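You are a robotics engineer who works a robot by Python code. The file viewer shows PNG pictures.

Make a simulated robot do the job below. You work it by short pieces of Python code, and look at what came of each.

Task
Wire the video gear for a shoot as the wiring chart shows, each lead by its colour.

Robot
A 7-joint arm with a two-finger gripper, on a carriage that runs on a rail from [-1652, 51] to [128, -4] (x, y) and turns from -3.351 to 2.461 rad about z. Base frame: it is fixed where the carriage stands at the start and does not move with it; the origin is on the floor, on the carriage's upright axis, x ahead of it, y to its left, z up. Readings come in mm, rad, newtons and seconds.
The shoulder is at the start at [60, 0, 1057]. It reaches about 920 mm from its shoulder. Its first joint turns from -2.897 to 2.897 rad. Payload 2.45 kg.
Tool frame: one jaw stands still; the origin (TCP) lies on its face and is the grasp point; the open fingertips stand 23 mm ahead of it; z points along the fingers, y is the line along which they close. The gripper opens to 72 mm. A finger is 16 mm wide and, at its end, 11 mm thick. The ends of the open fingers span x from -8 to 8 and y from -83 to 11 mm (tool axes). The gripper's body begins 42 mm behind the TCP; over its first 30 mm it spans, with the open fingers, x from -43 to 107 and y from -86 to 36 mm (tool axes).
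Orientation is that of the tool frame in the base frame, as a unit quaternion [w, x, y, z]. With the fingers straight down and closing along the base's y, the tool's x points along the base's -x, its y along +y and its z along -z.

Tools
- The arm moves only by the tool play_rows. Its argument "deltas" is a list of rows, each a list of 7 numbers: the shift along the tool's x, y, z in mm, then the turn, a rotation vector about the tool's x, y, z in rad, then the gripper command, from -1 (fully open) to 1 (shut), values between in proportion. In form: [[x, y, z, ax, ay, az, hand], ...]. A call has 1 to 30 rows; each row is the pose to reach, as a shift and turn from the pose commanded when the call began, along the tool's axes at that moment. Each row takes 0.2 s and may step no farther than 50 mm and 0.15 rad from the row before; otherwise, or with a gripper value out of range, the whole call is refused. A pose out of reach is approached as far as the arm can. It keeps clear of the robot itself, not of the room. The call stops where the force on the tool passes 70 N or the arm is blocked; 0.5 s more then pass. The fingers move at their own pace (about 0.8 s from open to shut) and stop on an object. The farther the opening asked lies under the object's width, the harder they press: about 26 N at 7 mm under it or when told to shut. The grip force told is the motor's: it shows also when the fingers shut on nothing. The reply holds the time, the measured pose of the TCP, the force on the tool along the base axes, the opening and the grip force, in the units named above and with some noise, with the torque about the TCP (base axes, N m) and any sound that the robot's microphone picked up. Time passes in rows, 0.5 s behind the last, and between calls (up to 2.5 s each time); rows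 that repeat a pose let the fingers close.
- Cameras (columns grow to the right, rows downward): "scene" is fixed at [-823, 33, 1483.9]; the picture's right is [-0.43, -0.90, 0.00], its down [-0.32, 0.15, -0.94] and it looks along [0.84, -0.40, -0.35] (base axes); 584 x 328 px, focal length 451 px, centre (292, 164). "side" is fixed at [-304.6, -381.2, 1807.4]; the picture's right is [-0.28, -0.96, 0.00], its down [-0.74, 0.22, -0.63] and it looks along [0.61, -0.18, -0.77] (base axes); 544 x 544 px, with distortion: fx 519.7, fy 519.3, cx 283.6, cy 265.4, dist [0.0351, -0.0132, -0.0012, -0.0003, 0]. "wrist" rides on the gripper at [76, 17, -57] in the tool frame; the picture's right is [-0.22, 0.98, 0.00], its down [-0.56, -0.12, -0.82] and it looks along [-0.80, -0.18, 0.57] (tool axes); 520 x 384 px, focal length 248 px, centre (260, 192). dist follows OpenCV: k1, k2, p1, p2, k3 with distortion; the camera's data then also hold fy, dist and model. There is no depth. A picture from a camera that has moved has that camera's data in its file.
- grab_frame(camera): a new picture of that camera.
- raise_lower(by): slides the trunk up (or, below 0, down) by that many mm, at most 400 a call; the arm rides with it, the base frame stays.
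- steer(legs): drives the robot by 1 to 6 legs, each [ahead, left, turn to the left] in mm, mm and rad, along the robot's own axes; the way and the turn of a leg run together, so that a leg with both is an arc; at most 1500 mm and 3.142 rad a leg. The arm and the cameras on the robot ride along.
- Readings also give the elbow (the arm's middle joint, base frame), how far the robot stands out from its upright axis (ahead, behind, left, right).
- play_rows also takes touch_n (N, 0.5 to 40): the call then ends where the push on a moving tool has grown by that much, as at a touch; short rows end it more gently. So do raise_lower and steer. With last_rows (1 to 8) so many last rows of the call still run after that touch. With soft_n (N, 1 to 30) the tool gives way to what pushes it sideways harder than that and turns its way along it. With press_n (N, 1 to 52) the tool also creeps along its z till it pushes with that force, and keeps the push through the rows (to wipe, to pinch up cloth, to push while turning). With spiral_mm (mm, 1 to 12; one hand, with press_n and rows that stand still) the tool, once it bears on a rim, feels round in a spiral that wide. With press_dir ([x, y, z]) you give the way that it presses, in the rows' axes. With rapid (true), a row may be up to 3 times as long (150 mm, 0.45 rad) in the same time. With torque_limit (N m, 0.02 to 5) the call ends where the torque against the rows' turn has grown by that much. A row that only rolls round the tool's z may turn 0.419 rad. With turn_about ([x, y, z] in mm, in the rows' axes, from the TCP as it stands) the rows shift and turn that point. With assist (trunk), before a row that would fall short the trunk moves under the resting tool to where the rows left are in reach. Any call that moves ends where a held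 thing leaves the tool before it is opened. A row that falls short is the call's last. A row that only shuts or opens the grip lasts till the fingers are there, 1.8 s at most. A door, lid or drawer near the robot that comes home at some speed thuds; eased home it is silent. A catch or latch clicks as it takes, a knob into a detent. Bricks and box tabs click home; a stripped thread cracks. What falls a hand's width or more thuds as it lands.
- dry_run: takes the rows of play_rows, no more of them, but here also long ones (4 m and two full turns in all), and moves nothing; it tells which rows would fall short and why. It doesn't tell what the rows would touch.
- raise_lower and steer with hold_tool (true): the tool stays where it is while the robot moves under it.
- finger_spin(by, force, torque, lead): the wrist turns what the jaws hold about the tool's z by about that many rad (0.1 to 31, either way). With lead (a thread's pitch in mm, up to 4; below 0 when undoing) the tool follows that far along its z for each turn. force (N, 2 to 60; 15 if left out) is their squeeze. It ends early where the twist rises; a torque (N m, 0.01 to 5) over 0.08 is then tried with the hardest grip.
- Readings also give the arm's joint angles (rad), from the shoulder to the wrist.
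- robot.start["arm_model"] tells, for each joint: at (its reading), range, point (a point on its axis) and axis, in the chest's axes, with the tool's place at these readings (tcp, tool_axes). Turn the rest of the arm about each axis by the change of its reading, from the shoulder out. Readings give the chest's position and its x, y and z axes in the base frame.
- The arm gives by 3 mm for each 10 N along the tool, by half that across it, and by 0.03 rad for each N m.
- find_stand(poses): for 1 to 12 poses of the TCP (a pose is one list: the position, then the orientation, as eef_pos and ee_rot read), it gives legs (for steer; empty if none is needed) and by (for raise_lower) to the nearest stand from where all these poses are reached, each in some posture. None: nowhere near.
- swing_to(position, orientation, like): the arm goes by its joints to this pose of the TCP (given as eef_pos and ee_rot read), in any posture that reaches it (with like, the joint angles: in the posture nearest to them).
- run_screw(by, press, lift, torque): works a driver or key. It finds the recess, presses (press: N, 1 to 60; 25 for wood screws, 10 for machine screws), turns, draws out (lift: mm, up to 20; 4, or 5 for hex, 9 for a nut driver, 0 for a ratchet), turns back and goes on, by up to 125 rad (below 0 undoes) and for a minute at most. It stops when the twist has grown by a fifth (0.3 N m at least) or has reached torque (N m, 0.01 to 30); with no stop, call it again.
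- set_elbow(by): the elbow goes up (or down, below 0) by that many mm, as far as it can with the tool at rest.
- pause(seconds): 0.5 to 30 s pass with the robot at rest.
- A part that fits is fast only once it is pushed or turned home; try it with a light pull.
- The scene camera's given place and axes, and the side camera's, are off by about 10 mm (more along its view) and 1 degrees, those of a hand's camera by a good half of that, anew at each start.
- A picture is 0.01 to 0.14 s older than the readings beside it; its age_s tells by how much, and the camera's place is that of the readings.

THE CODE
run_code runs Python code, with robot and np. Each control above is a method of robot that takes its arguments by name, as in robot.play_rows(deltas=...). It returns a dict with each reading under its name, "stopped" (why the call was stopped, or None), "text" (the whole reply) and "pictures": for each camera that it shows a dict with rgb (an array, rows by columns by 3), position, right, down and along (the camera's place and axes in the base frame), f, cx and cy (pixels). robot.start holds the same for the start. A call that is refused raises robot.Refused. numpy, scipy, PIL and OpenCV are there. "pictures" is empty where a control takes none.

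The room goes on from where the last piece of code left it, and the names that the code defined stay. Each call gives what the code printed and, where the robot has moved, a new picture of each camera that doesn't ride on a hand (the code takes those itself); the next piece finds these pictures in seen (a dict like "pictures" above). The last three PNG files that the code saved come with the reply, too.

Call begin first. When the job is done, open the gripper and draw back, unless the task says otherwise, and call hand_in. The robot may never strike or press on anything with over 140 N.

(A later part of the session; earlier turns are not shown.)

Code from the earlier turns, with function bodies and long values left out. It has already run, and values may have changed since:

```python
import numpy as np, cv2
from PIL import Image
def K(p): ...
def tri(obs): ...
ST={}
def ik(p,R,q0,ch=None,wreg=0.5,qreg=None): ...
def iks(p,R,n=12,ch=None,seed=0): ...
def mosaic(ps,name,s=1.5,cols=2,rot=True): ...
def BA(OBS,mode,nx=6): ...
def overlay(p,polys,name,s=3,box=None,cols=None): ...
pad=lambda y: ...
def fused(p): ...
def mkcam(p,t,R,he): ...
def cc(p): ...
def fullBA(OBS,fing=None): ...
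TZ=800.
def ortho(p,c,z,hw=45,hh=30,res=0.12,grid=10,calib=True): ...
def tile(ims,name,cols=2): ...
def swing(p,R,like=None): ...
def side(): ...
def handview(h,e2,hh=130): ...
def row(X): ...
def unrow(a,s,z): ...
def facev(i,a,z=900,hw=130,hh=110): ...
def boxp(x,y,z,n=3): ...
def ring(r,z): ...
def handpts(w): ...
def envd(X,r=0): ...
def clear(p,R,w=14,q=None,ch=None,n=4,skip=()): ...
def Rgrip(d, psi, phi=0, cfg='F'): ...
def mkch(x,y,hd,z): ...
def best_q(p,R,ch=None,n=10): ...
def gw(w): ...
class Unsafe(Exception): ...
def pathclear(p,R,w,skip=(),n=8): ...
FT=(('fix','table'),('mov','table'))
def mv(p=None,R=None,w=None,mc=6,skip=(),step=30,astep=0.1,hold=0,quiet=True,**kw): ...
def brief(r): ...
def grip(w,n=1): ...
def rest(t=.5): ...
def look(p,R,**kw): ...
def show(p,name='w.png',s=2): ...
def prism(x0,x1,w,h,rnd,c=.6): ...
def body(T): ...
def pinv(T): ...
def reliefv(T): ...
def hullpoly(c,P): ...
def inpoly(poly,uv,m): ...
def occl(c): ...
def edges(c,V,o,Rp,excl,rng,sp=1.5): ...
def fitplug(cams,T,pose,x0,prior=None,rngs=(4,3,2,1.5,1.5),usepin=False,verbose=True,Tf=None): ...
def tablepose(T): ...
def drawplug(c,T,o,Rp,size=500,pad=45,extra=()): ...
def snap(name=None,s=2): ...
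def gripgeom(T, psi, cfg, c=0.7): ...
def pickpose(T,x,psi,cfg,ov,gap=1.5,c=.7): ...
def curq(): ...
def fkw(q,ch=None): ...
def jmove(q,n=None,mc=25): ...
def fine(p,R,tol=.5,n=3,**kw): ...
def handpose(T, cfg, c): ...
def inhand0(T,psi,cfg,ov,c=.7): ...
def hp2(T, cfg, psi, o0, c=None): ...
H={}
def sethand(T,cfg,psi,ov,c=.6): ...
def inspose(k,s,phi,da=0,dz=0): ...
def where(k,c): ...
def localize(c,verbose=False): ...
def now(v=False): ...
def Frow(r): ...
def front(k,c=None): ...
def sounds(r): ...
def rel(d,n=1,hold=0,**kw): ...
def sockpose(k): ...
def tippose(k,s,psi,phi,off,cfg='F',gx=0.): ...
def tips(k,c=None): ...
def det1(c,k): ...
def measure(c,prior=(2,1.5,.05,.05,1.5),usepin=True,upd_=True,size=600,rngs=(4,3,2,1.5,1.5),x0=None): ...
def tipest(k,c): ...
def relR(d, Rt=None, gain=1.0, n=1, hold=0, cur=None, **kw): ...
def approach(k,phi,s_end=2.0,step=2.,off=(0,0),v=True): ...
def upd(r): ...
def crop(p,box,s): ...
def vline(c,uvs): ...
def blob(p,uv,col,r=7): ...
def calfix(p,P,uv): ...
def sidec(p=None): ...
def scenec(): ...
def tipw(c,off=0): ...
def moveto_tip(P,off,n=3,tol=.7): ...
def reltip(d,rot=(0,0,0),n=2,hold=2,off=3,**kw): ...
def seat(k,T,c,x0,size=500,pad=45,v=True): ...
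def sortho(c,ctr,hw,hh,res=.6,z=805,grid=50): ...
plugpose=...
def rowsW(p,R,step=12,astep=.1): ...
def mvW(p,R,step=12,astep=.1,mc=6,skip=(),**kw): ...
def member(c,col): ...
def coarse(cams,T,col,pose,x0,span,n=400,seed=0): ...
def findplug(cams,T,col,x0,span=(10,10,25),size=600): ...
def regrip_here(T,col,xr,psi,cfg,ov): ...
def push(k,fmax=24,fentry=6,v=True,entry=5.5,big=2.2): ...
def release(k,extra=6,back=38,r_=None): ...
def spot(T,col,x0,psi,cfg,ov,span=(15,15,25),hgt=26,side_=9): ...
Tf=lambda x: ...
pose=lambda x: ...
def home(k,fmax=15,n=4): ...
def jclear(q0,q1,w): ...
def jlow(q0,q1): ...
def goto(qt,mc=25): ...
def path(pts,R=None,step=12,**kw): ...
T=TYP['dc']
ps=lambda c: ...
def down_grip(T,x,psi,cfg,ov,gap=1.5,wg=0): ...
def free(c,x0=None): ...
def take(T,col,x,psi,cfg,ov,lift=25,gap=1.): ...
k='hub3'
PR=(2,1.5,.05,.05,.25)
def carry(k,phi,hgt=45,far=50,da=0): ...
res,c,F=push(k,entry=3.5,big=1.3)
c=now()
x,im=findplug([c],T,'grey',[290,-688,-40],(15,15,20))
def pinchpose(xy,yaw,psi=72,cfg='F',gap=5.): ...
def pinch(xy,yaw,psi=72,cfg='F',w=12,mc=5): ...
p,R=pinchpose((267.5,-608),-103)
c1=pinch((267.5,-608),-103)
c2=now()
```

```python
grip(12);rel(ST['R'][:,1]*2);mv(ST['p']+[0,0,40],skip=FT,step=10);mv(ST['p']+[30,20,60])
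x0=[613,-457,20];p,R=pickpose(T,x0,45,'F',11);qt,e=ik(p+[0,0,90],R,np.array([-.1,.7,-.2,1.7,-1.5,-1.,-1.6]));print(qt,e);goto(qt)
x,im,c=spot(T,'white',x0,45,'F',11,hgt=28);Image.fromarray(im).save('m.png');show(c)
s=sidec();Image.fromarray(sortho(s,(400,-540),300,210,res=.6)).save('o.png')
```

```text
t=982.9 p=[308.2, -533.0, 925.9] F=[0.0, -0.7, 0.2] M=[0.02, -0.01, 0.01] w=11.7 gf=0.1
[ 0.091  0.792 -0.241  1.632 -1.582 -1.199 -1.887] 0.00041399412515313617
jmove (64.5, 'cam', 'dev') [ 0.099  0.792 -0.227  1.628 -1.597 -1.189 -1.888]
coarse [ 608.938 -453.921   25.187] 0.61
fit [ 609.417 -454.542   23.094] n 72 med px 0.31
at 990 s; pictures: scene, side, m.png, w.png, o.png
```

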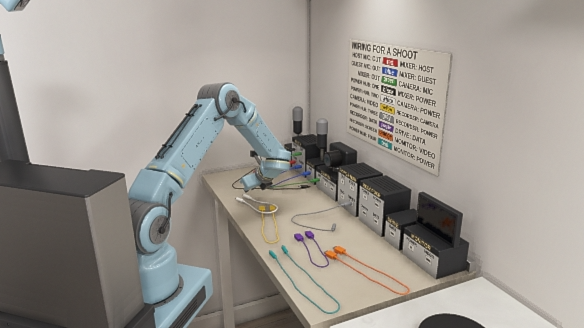

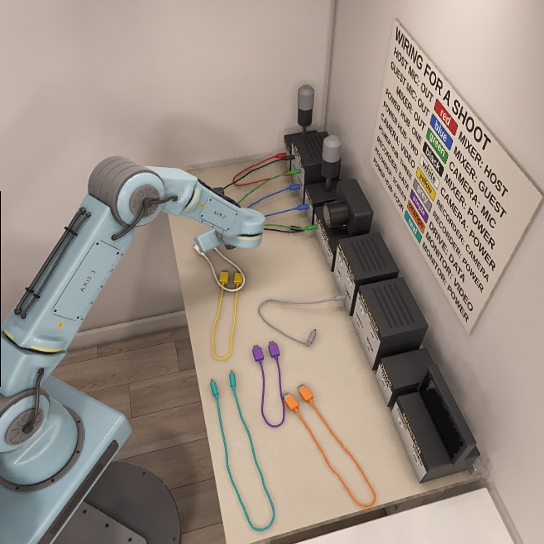

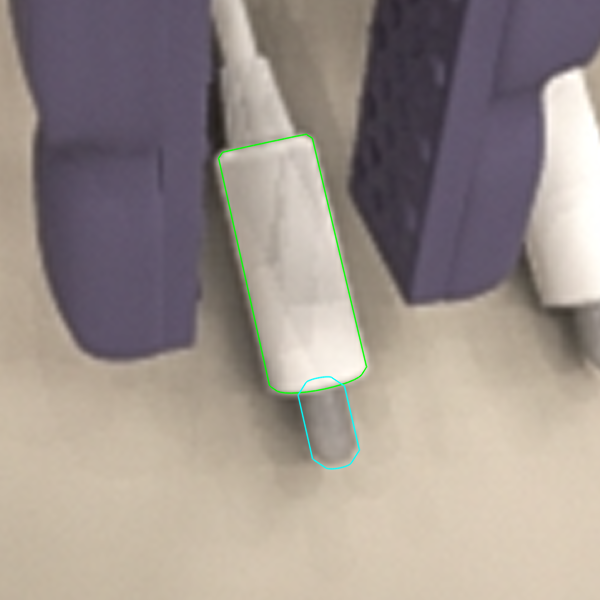

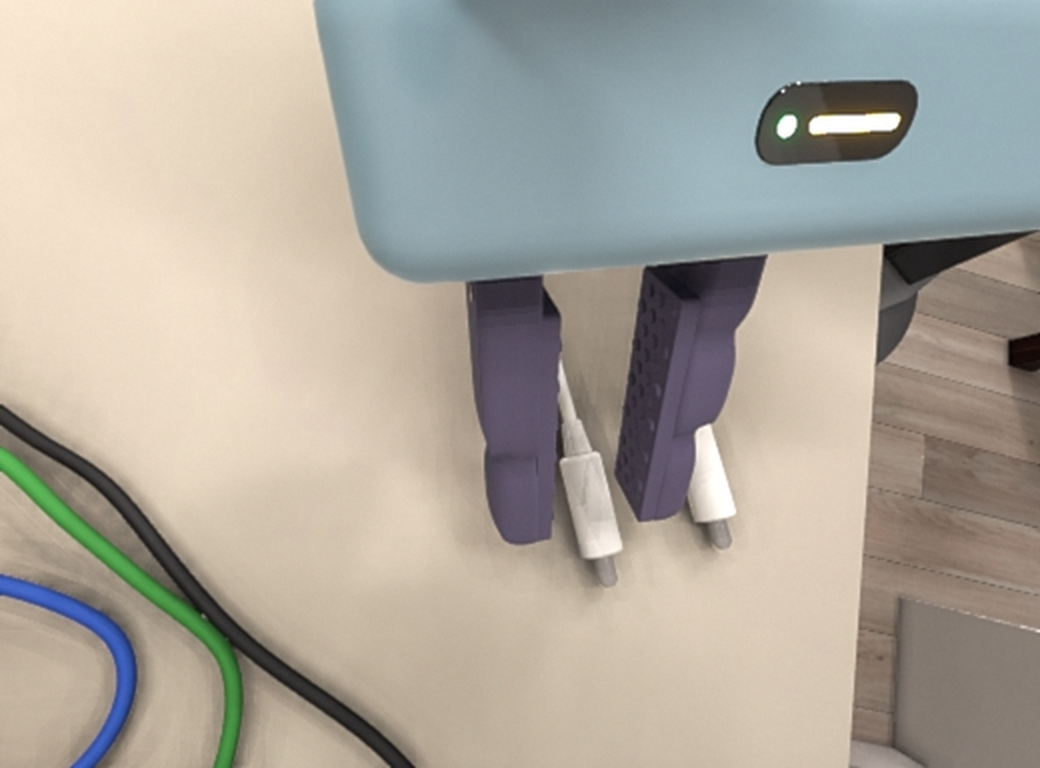

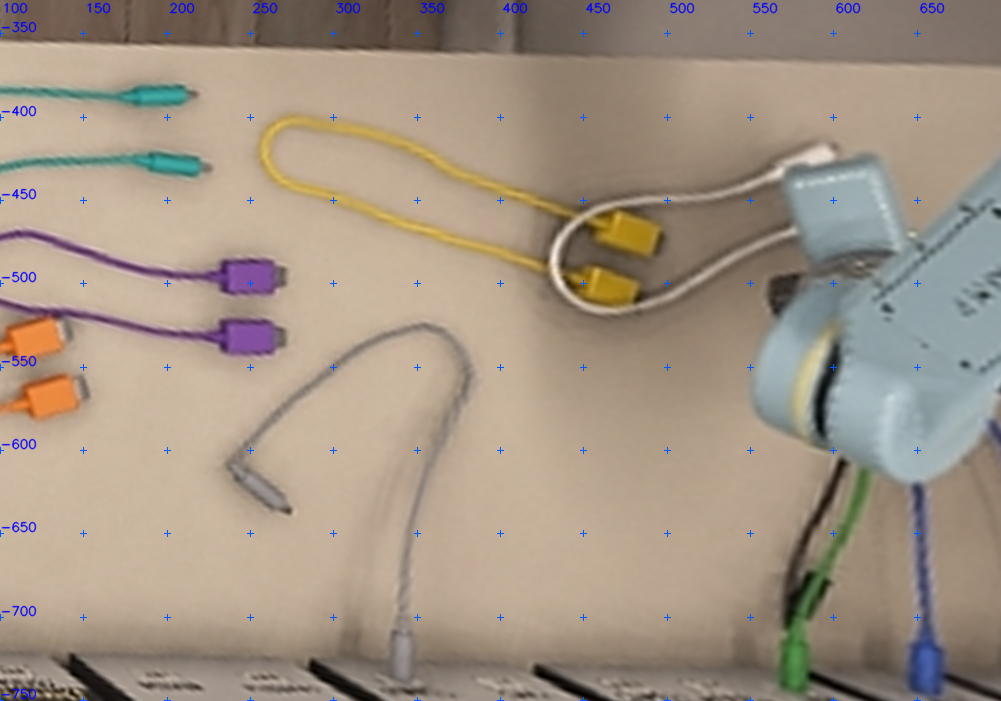

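```python
ims=take(T,'white',x,45,'F',11,lift=30)
if ims: tile(ims,'m.png',2)
print(curq())
```

```text
t=994.8 p=[580.1, -473.9, 822.5] F=[-0.8, -0.6, 0.2] M=[0.01, 0.0, 0.02] w=18.8 gf=0.0 stopped in row 10: the force on the tool changed by as much as was asked; the commanded pose now lies on the row's line, as far along as the tool got
touch [-1.708  0.738 -0.676] True [-0.8, -0.6, 0.2]
t=995.4 p=[580.1, -473.9, 822.5] F=[0.6, -0.3, -0.1] M=[0.01, -0.01, 0.03] w=11.0 gf=26.3 mean force: [-0.07, -0.1, -0.18]
fit [ 1.002 -0.219  0.003 -0.001 -2.107] n 90 med px 0.28
fit [ 0.719 -0.11   0.003  0.001 -2.162] n 86 med px 0.26
free [-0.268 -1.351  4.51   4.97  -0.599] w 10.4
[ 0.127  0.902 -0.199  1.62  -1.562 -1.171 -2.023]
at 997 s; pictures: scene, side, m.png
```

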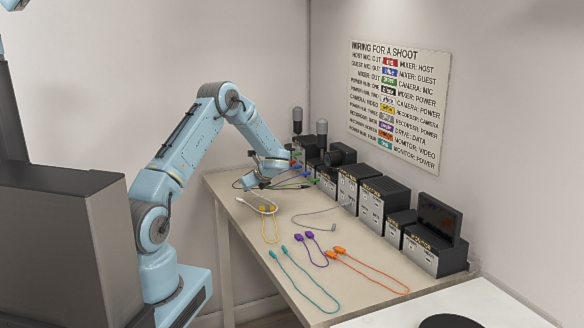

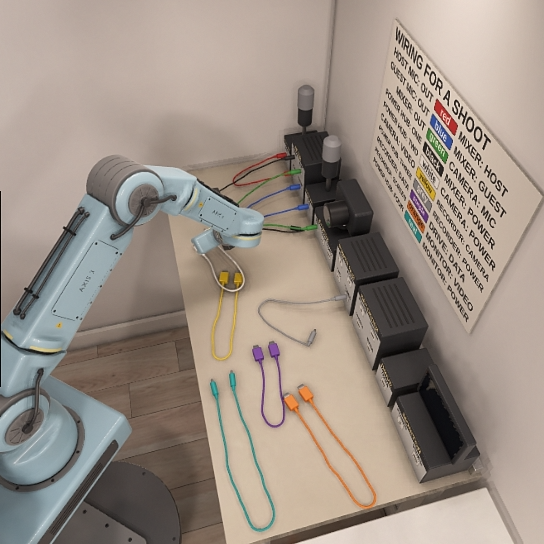

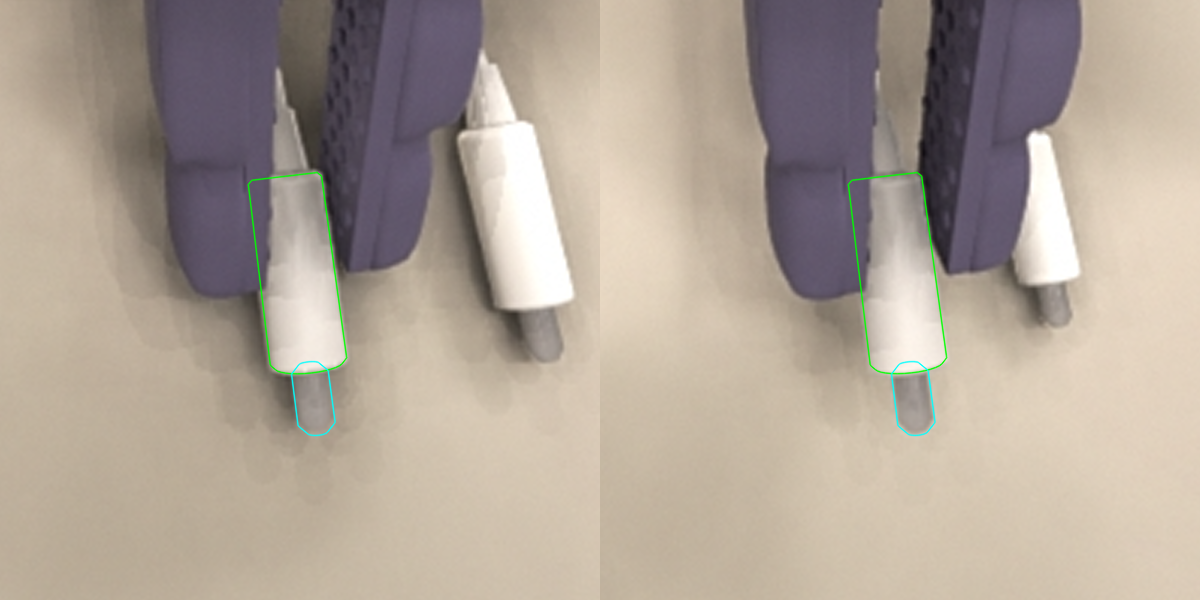

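```python
measure(H['c2'],prior=PR,x0=[.7,0,0,0,0],rngs=(2,1.5,1.5))
def via(wps,step=12):
    for fr,yaw in wps:
        p,R=plugpose(fr,yaw);r=mvW(p,R,step=step,touch_n=3.5)
        if r['stopped']: return False
    return True
ok=via([((612,-470,870),18),((612,-535,880),-12),((555,-615,880),-45),((465,-650,875),-75)]);print(curq())
s=sidec();Image.fromarray(sortho(s,(450,-540),300,210,res=.6)).save('o.png')
k='hub2';phi=0
if ok:
    im=carry(k,phi,hgt=20,far=45);Image.fromarray(im).save('m.png')
    c=approach(k,phi,1.5,v=False);show(c,'a.png');print(tipest(k,c))
```

```text
fit [ 0.715 -0.713  0.001  0.002 -0.184] n 87 med px 0.4
[-0.11   0.829 -0.6    1.815 -0.646 -0.267 -1.925]
fit [ 0.988 -0.703  0.001  0.001 -0.075] n 87 med px 0.21
[-0.005  0.956 -0.641  1.717 -0.562 -0.178 -1.843] [-0.3, 0.3, -0.9] 10.4
[-0.588 -0.182 -0.2  ]
at 1025 s; pictures: scene, side, o.png, m.png, a.png
```

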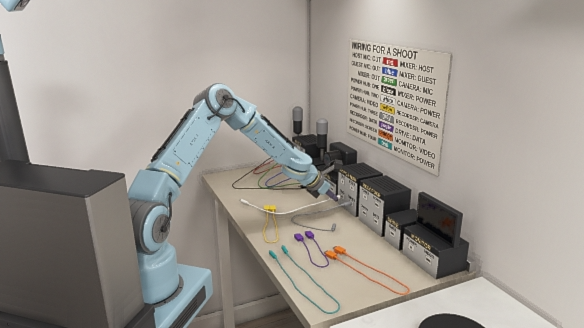

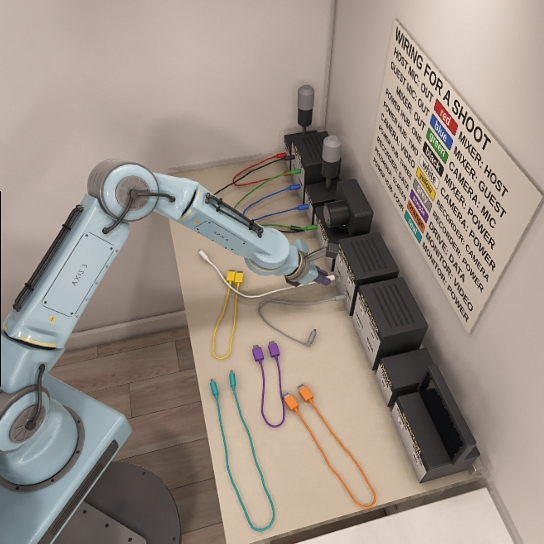

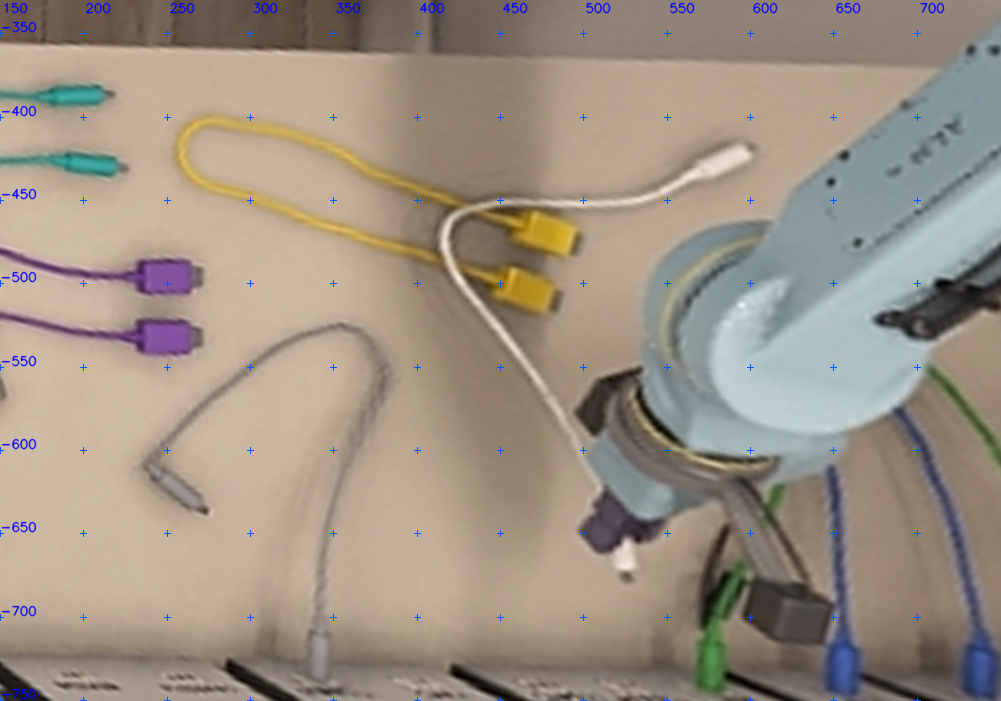

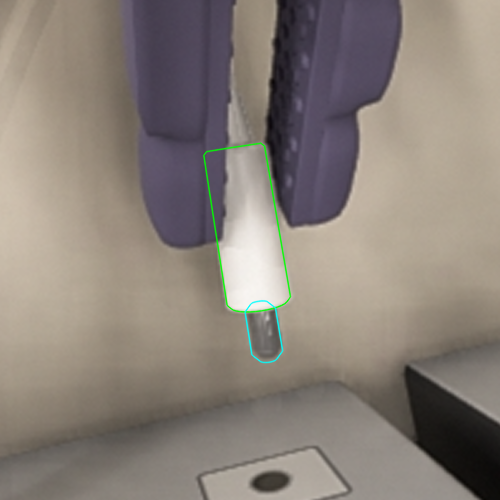

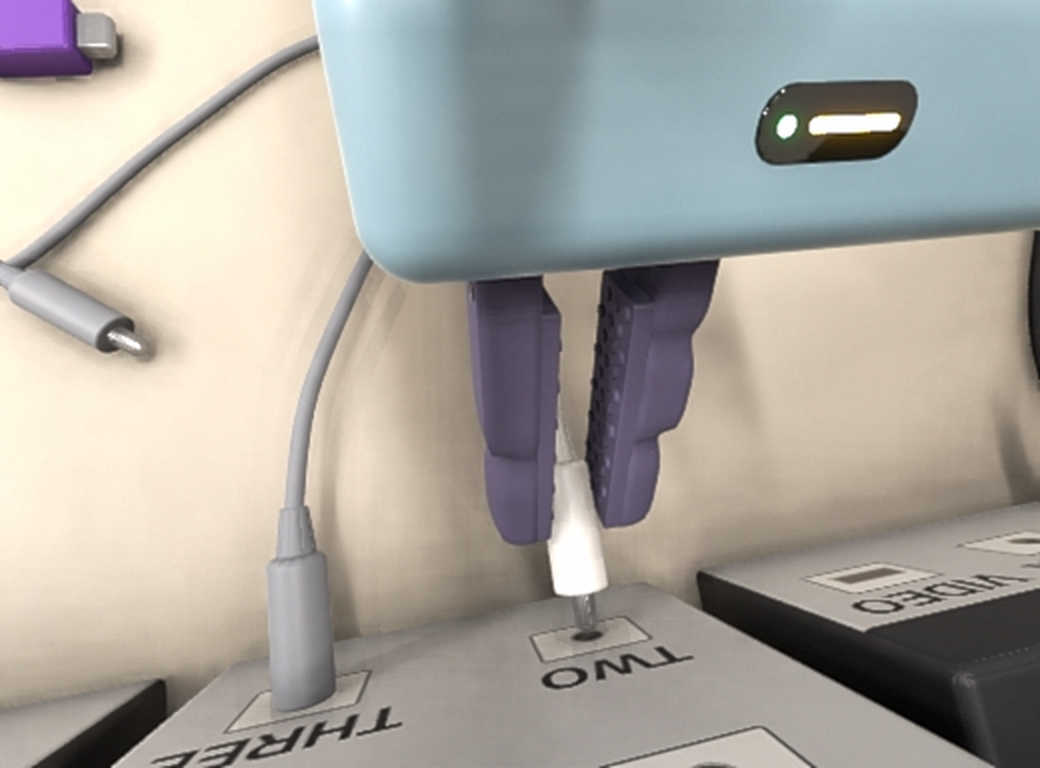

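```python
def finish(k,entry=3.5,big=1.3,v=True):
    res,c,F=push(k,entry=entry,big=big,v=v);print(res,F)
    if res=='snap':
        if F[1]<14: c=home(k)
        show(c,'a.png');print('depth',tipest(k,c));release(k);return True
    show(c,'a.png');return False
if finish(k):
    mv(ST['p']+[-10,45,70]);c=now();show(c);s=sidec();Image.fromarray(sortho(s,(550,-540),300,210,res=.6)).save('o.png')
```

```text
[-0.518 -0.55   0.563] [ 0.014 -0.14  -0.34 ] 10.4 []
  [-1.397 -2.206  0.05 ] [0.794 0.545 0.89 ] 10.4 []
  [-1.539 -2.217  0.227] [-0.956  2.142 -0.17 ] 10.4 []
  [-0.912 -2.859  0.066] [-0.272  3.323 -0.04 ] 10.4 []
  [-1.623 -3.959  0.277] [-0.542  5.286  0.15 ] 10.4 []
  [ 0.152 -4.779 -0.159] [-0.197  5.767  0.11 ] 10.4 []
  [ 0.088 -5.122  0.251] [-1.044  7.952  0.07 ] 10.4 []
  [ 0.018 -5.562  0.234] [-0.916  9.336  1.85 ] 10.4 []
  [ 0.087 -7.654 -0.005] [-0.586  9.997  0.15 ] 10.4 []
  SOUND 1032.4 heard: snap
  [-0.138 -8.636  0.559] [-0.681  9.153 -0.34 ] 10.4 ['heard: snap']
  [ 0.026 -9.875  0.12 ] [-0.51   9.149  0.15 ] 10.4 []
  [  0.047 -10.258   0.119] [-1.103 11.181 -0.15 ] 10.4 []
snap [-1.103 11.181 -0.15 ]
  home [  0.144 -10.331  -0.221] [-1.078 13.964 -2.04 ]
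  home [ -0.124 -10.116   0.59 ] [-2.454 17.723 -1.51 ]
depth [ -0.124 -10.116   0.59 ]
at 1040 s; pictures: scene, side, a.png, w.png, o.png
```

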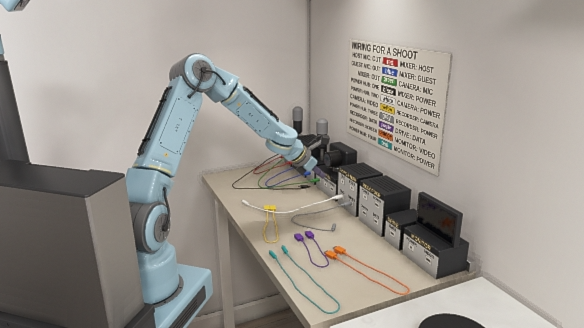

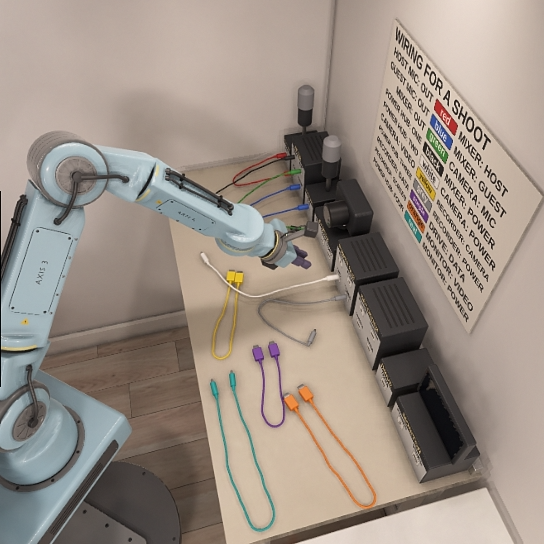

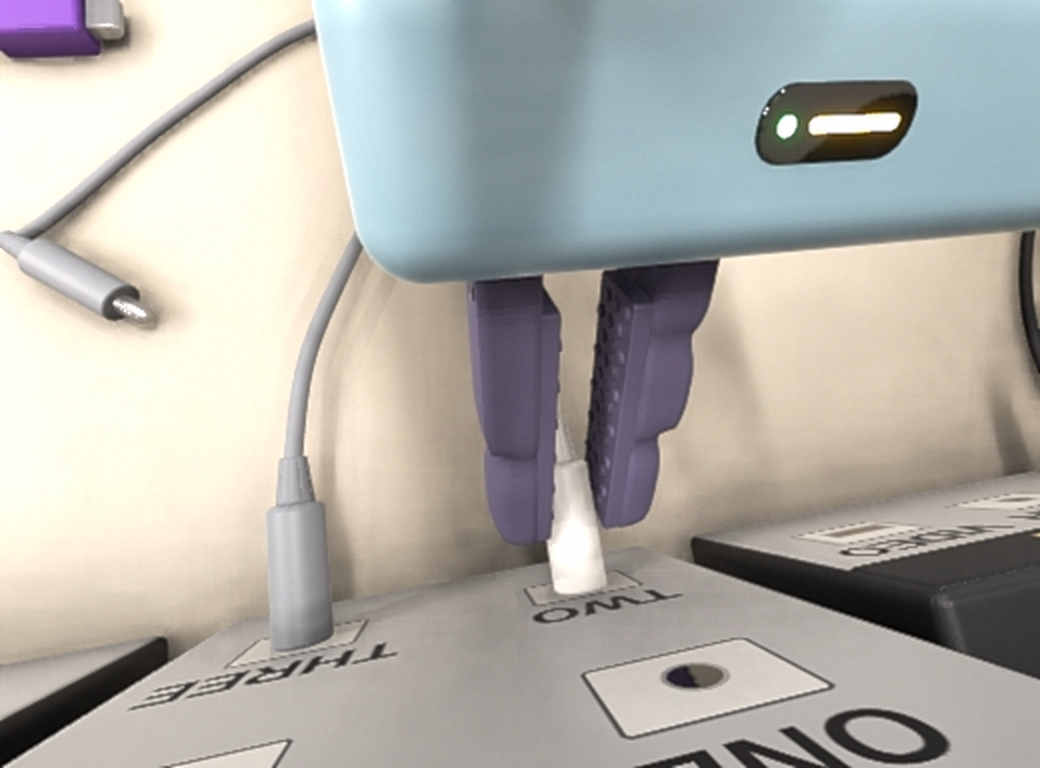

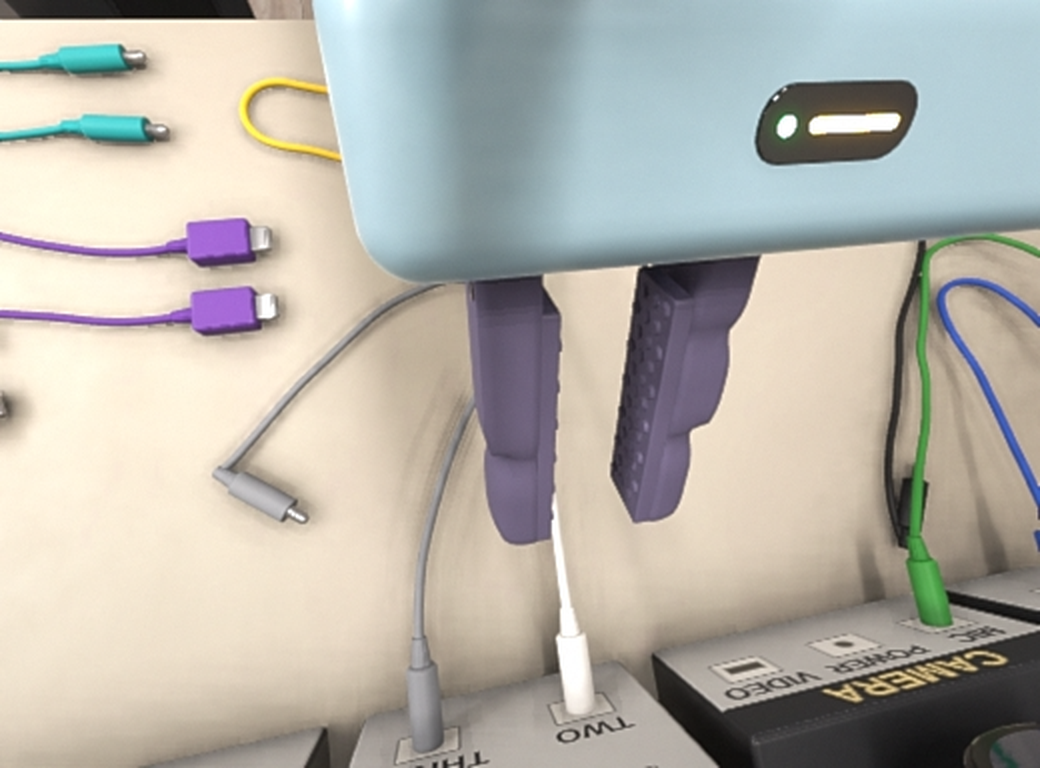

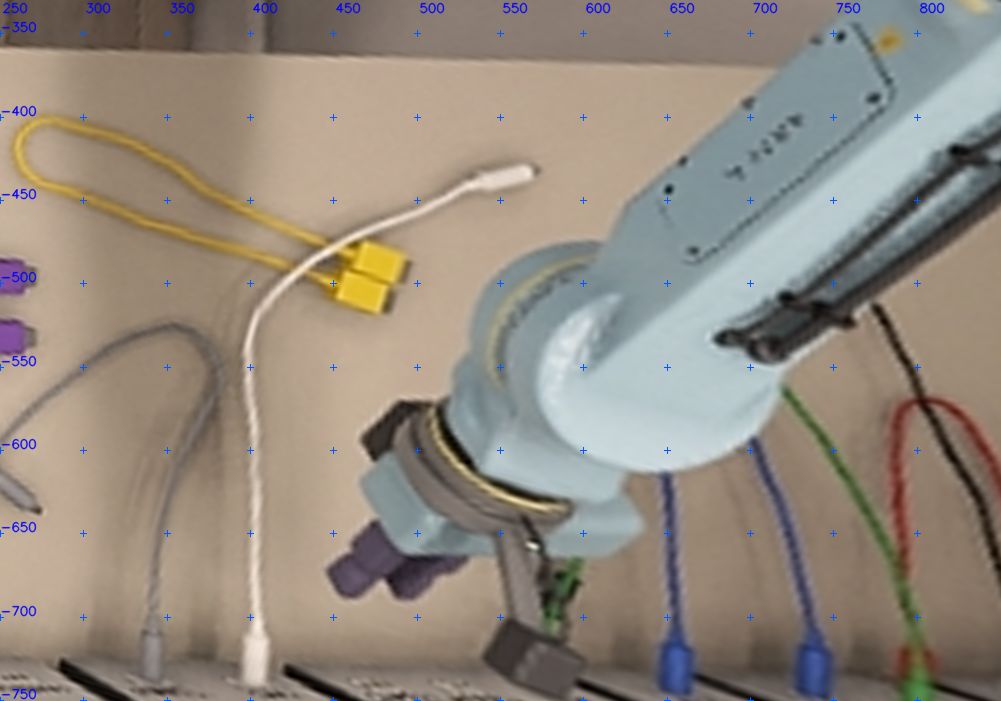

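```python
p,R=pinchpose((668,-500),-113);qt,e=ik(p+[0,0,70],R,np.array([0,.8,-.2,1.5,-1.,.6,-1.5]));print(qt,e);print(iks(p,R,8))
goto(qt);c1=now();mv(p+[0,0,35],R,w=14,step=10);c2=now();mosaic([c1,c2],'w.png',1.6)
tile([ortho(c,(650,-520),802,70,80,.25,10,calib=False) for c in (c1,c2)],'o.png')
```

```text
[-0.066  0.961  0.087  1.134 -0.773  1.191 -1.914] 0.002350788549692558
[array([-0.578,  1.359, -1.189,  1.159, -1.801, -1.282,  1.156]), array([ 0.059,  1.08 ,  0.344,  1.159,  2.706, -1.155,  2.068]), array([-0.105,  1.055,  0.005,  1.159, -0.68 ,  1.036, -1.853])]
jmove (60.6, 'cam', 'dev') [-0.068  0.962  0.08   1.134 -0.764  1.182 -1.918]
at 1046 s; pictures: scene, side, w.png, o.png
```

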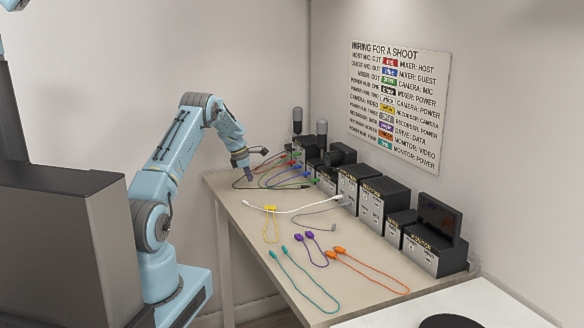

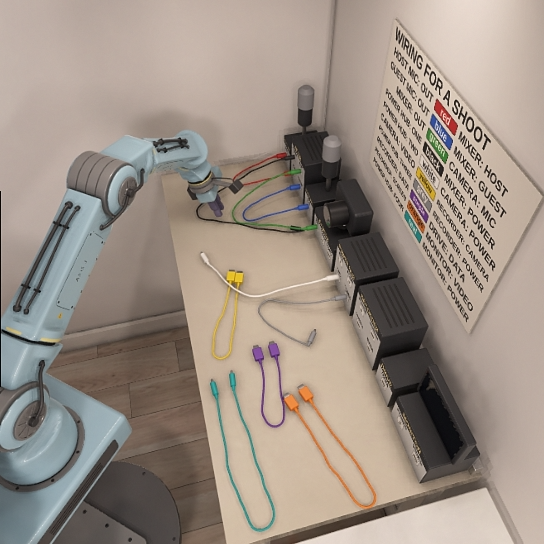

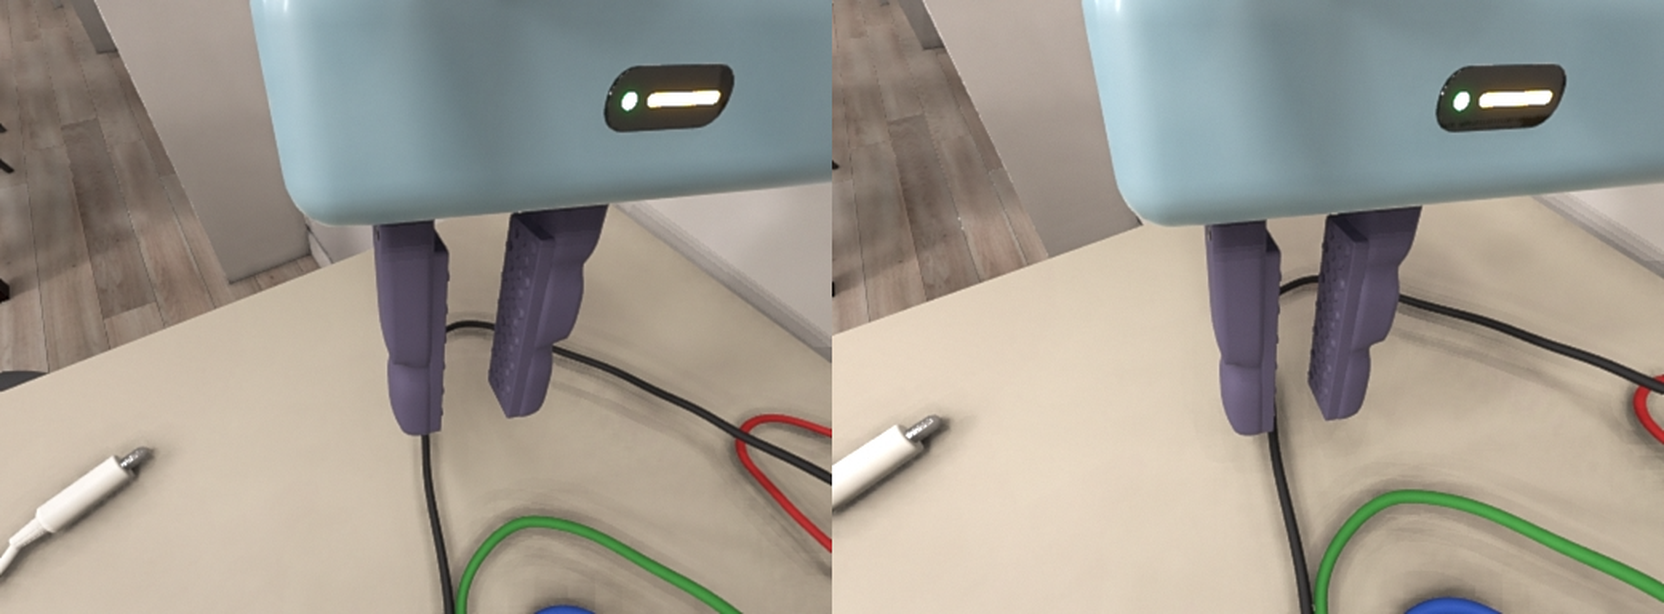

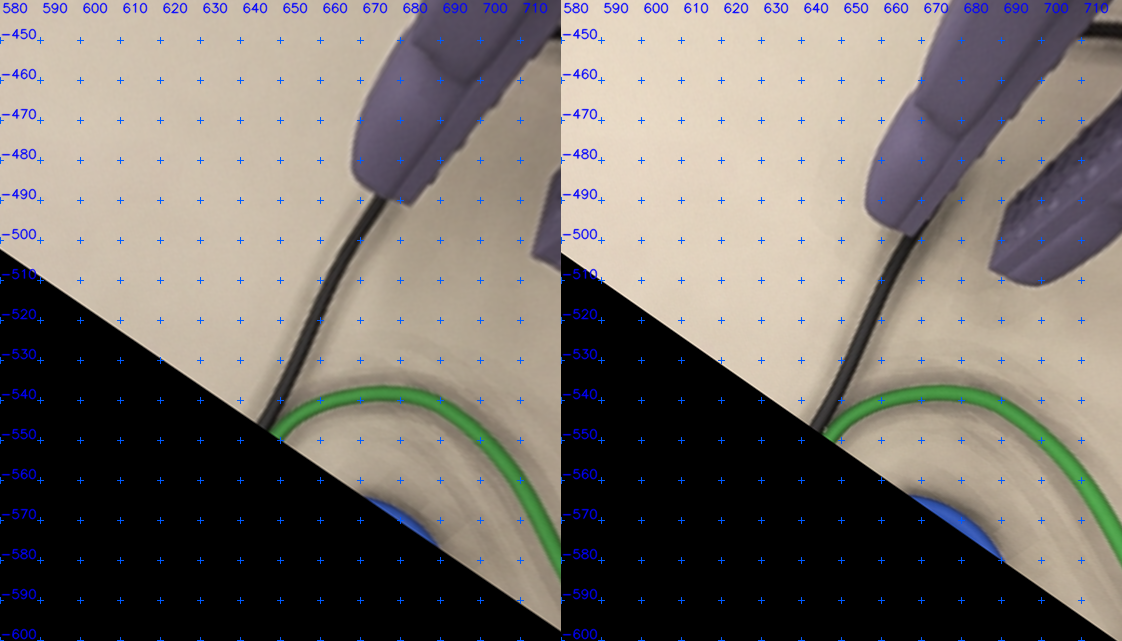

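```python
c1=pinch((665,-505),-116);assert 2<ST['r']['gripper_width']<4.5
R=ST['R'];r=path([ST['p']+[0,0,12],[620,-490,850],[550,-480,870]],R,step=8,skip=FT);brief(r)
s=sidec();i1=sortho(s,(560,-570),170,170,res=.6)
r=path([[520,-505,930],[510,-560,1000]],R,step=8);brief(r)
s=sidec();i2=sortho(s,(560,-570),170,170,res=.6);tile([i1,i2],'o.png');show(now())
```

```text
t=1050.8 p=[661.7, -501.4, 825.5] F=[0.3, -0.1, -0.5] M=[0.0, 0.01, 0.01] w=12.1 gf=0.2 stopped in row 10: the force on the tool changed by as much as was asked; the commanded pose now lies on the row's line, as far along as the tool got
touch [1.542 0.458 0.393]
w 2.7
t=1057.9 p=[549.5, -482.1, 871.2] F=[0.3, -0.8, 0.1] M=[0.01, -0.03, 0.02] w=2.7 gf=25.9
t=1065.4 p=[508.3, -561.1, 1001.7] F=[1.5, -0.6, -0.5] M=[0.06, 0.02, -0.02] w=2.7 gf=25.2
at 1065 s; pictures: scene, side, o.png, w.png
```

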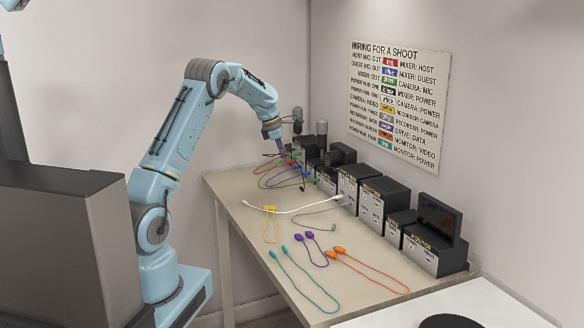

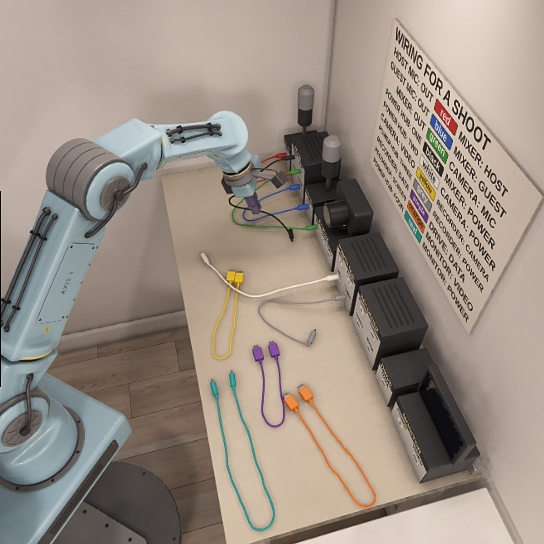

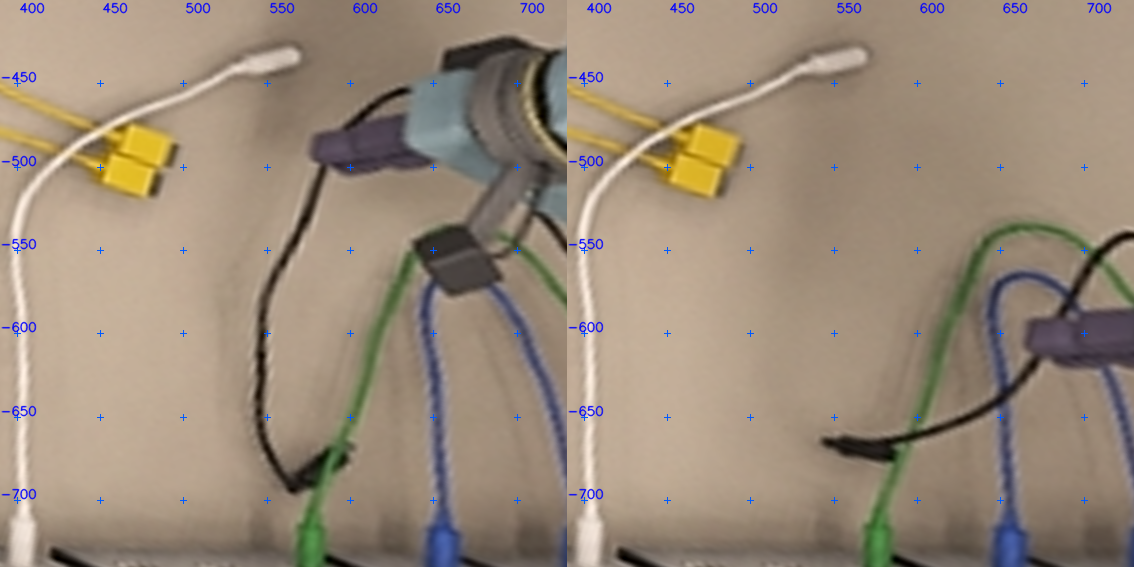

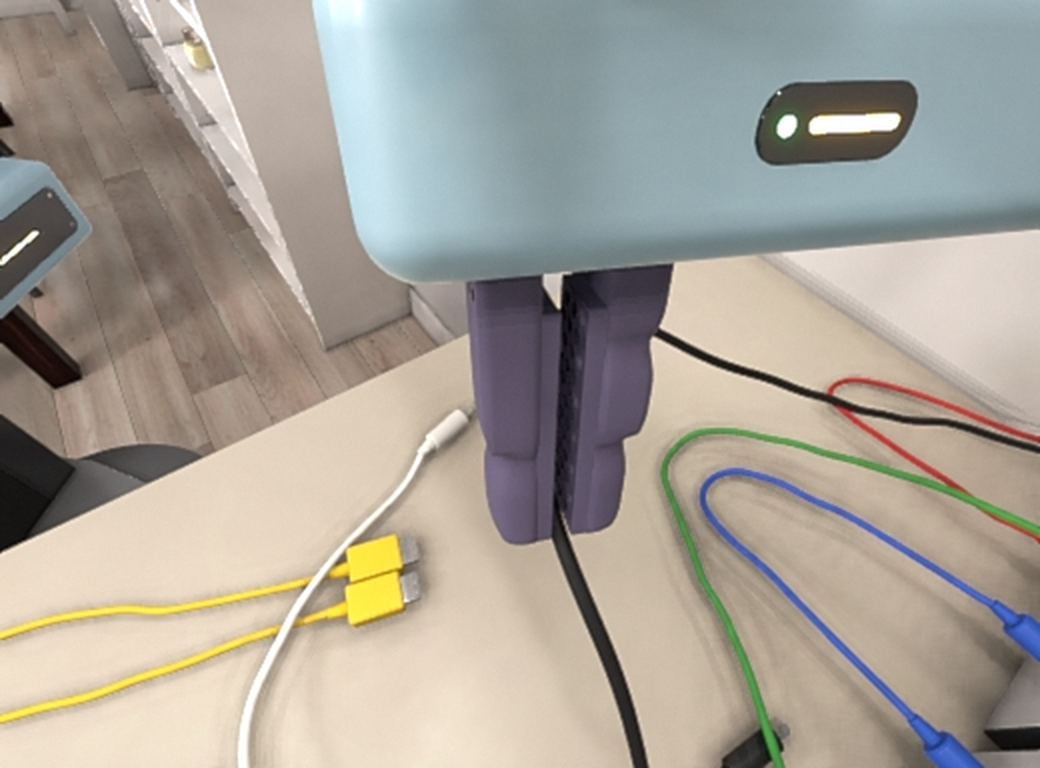

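```python
r=path([[505,-580,1035],[505,-590,1075]],R,step=5);rest(1.5);brief(ST['r'])
s=sidec();sc_=scenec();tile([crop(s,(200,130,350,280),4),crop(sc_,(220,90,370,240),4)],'o.png');show(now())
```

```text
t=1071.3 p=[505.5, -590.0, 1075.0] F=[-0.1, -0.3, -1.2] M=[-0.01, -0.02, -0.03] w=2.7 gf=26.5 mean force: [0.22, -0.09, -0.25]
at 1071 s; pictures: scene, side, o.png, w.png
```

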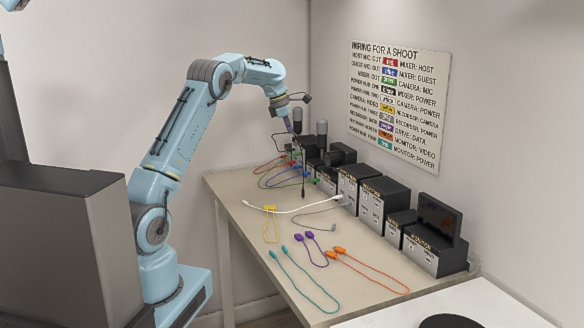

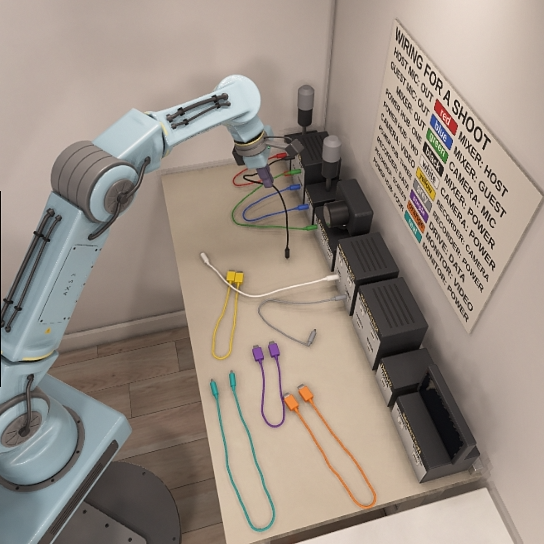

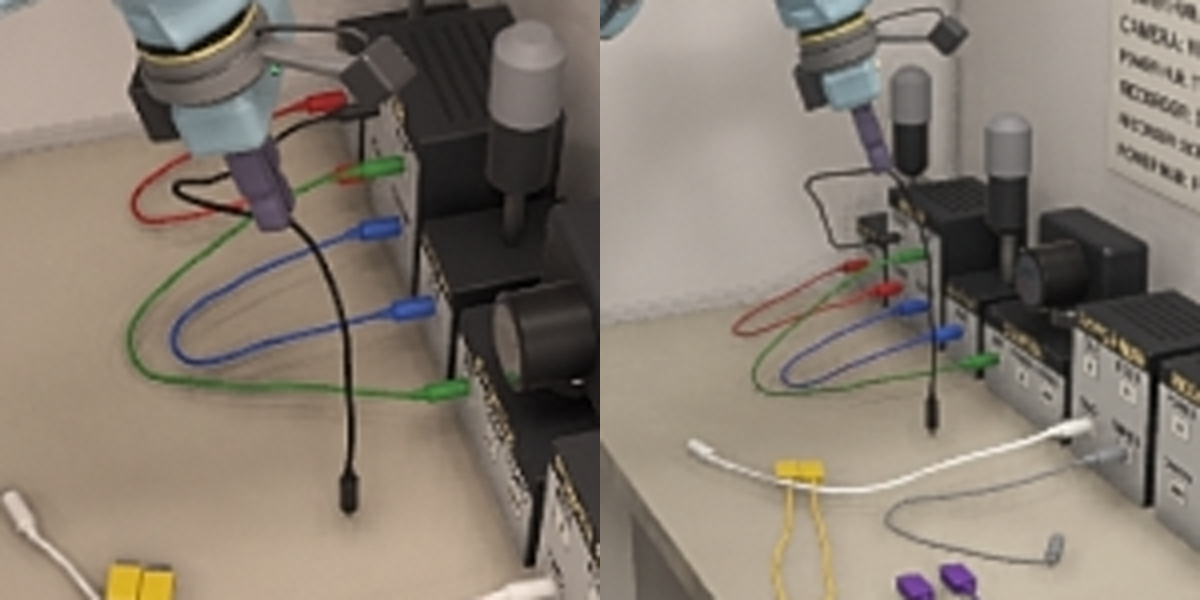

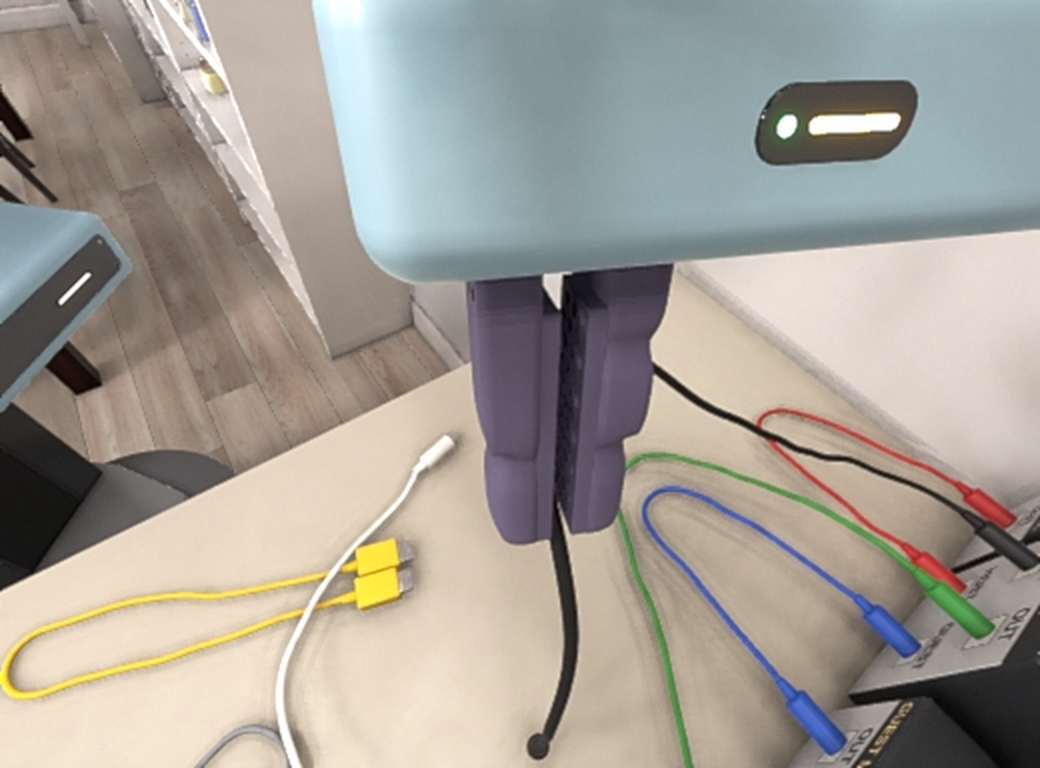

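```python
c=now();B,e=tri([(s,(287.25,253.75)),(sc_,(303,193)),(c,(250,10))]);print(B,e)
off=ST['p']-(B-[0,0,23.5]);print(off)
tp=np.array([480,-668,800.]);ims=[]
r=mv(tp+off+[0,0,8],step=5,touch_n=3.5);rest(1)
for d in ([0,0,-2],[5,25,-9],[10,50,-20],[16,75,-40],[24,100,-80],[32,120,-150]):
    r=mv(tp+off+d,step=7,touch_n=3.5);ims.append(crop(sidec(),(230,200,330,300),4))
tile(ims,'o.png',3);show(now());print(ST['p'])
```

```text
[ 492.846 -636.789  822.306] [1.2, 0.9, 0.5]
[ 12.654  46.789 276.194]
[ 525.1 -500.7  926.7]
at 1087 s; pictures: scene, side, o.png, w.png
```

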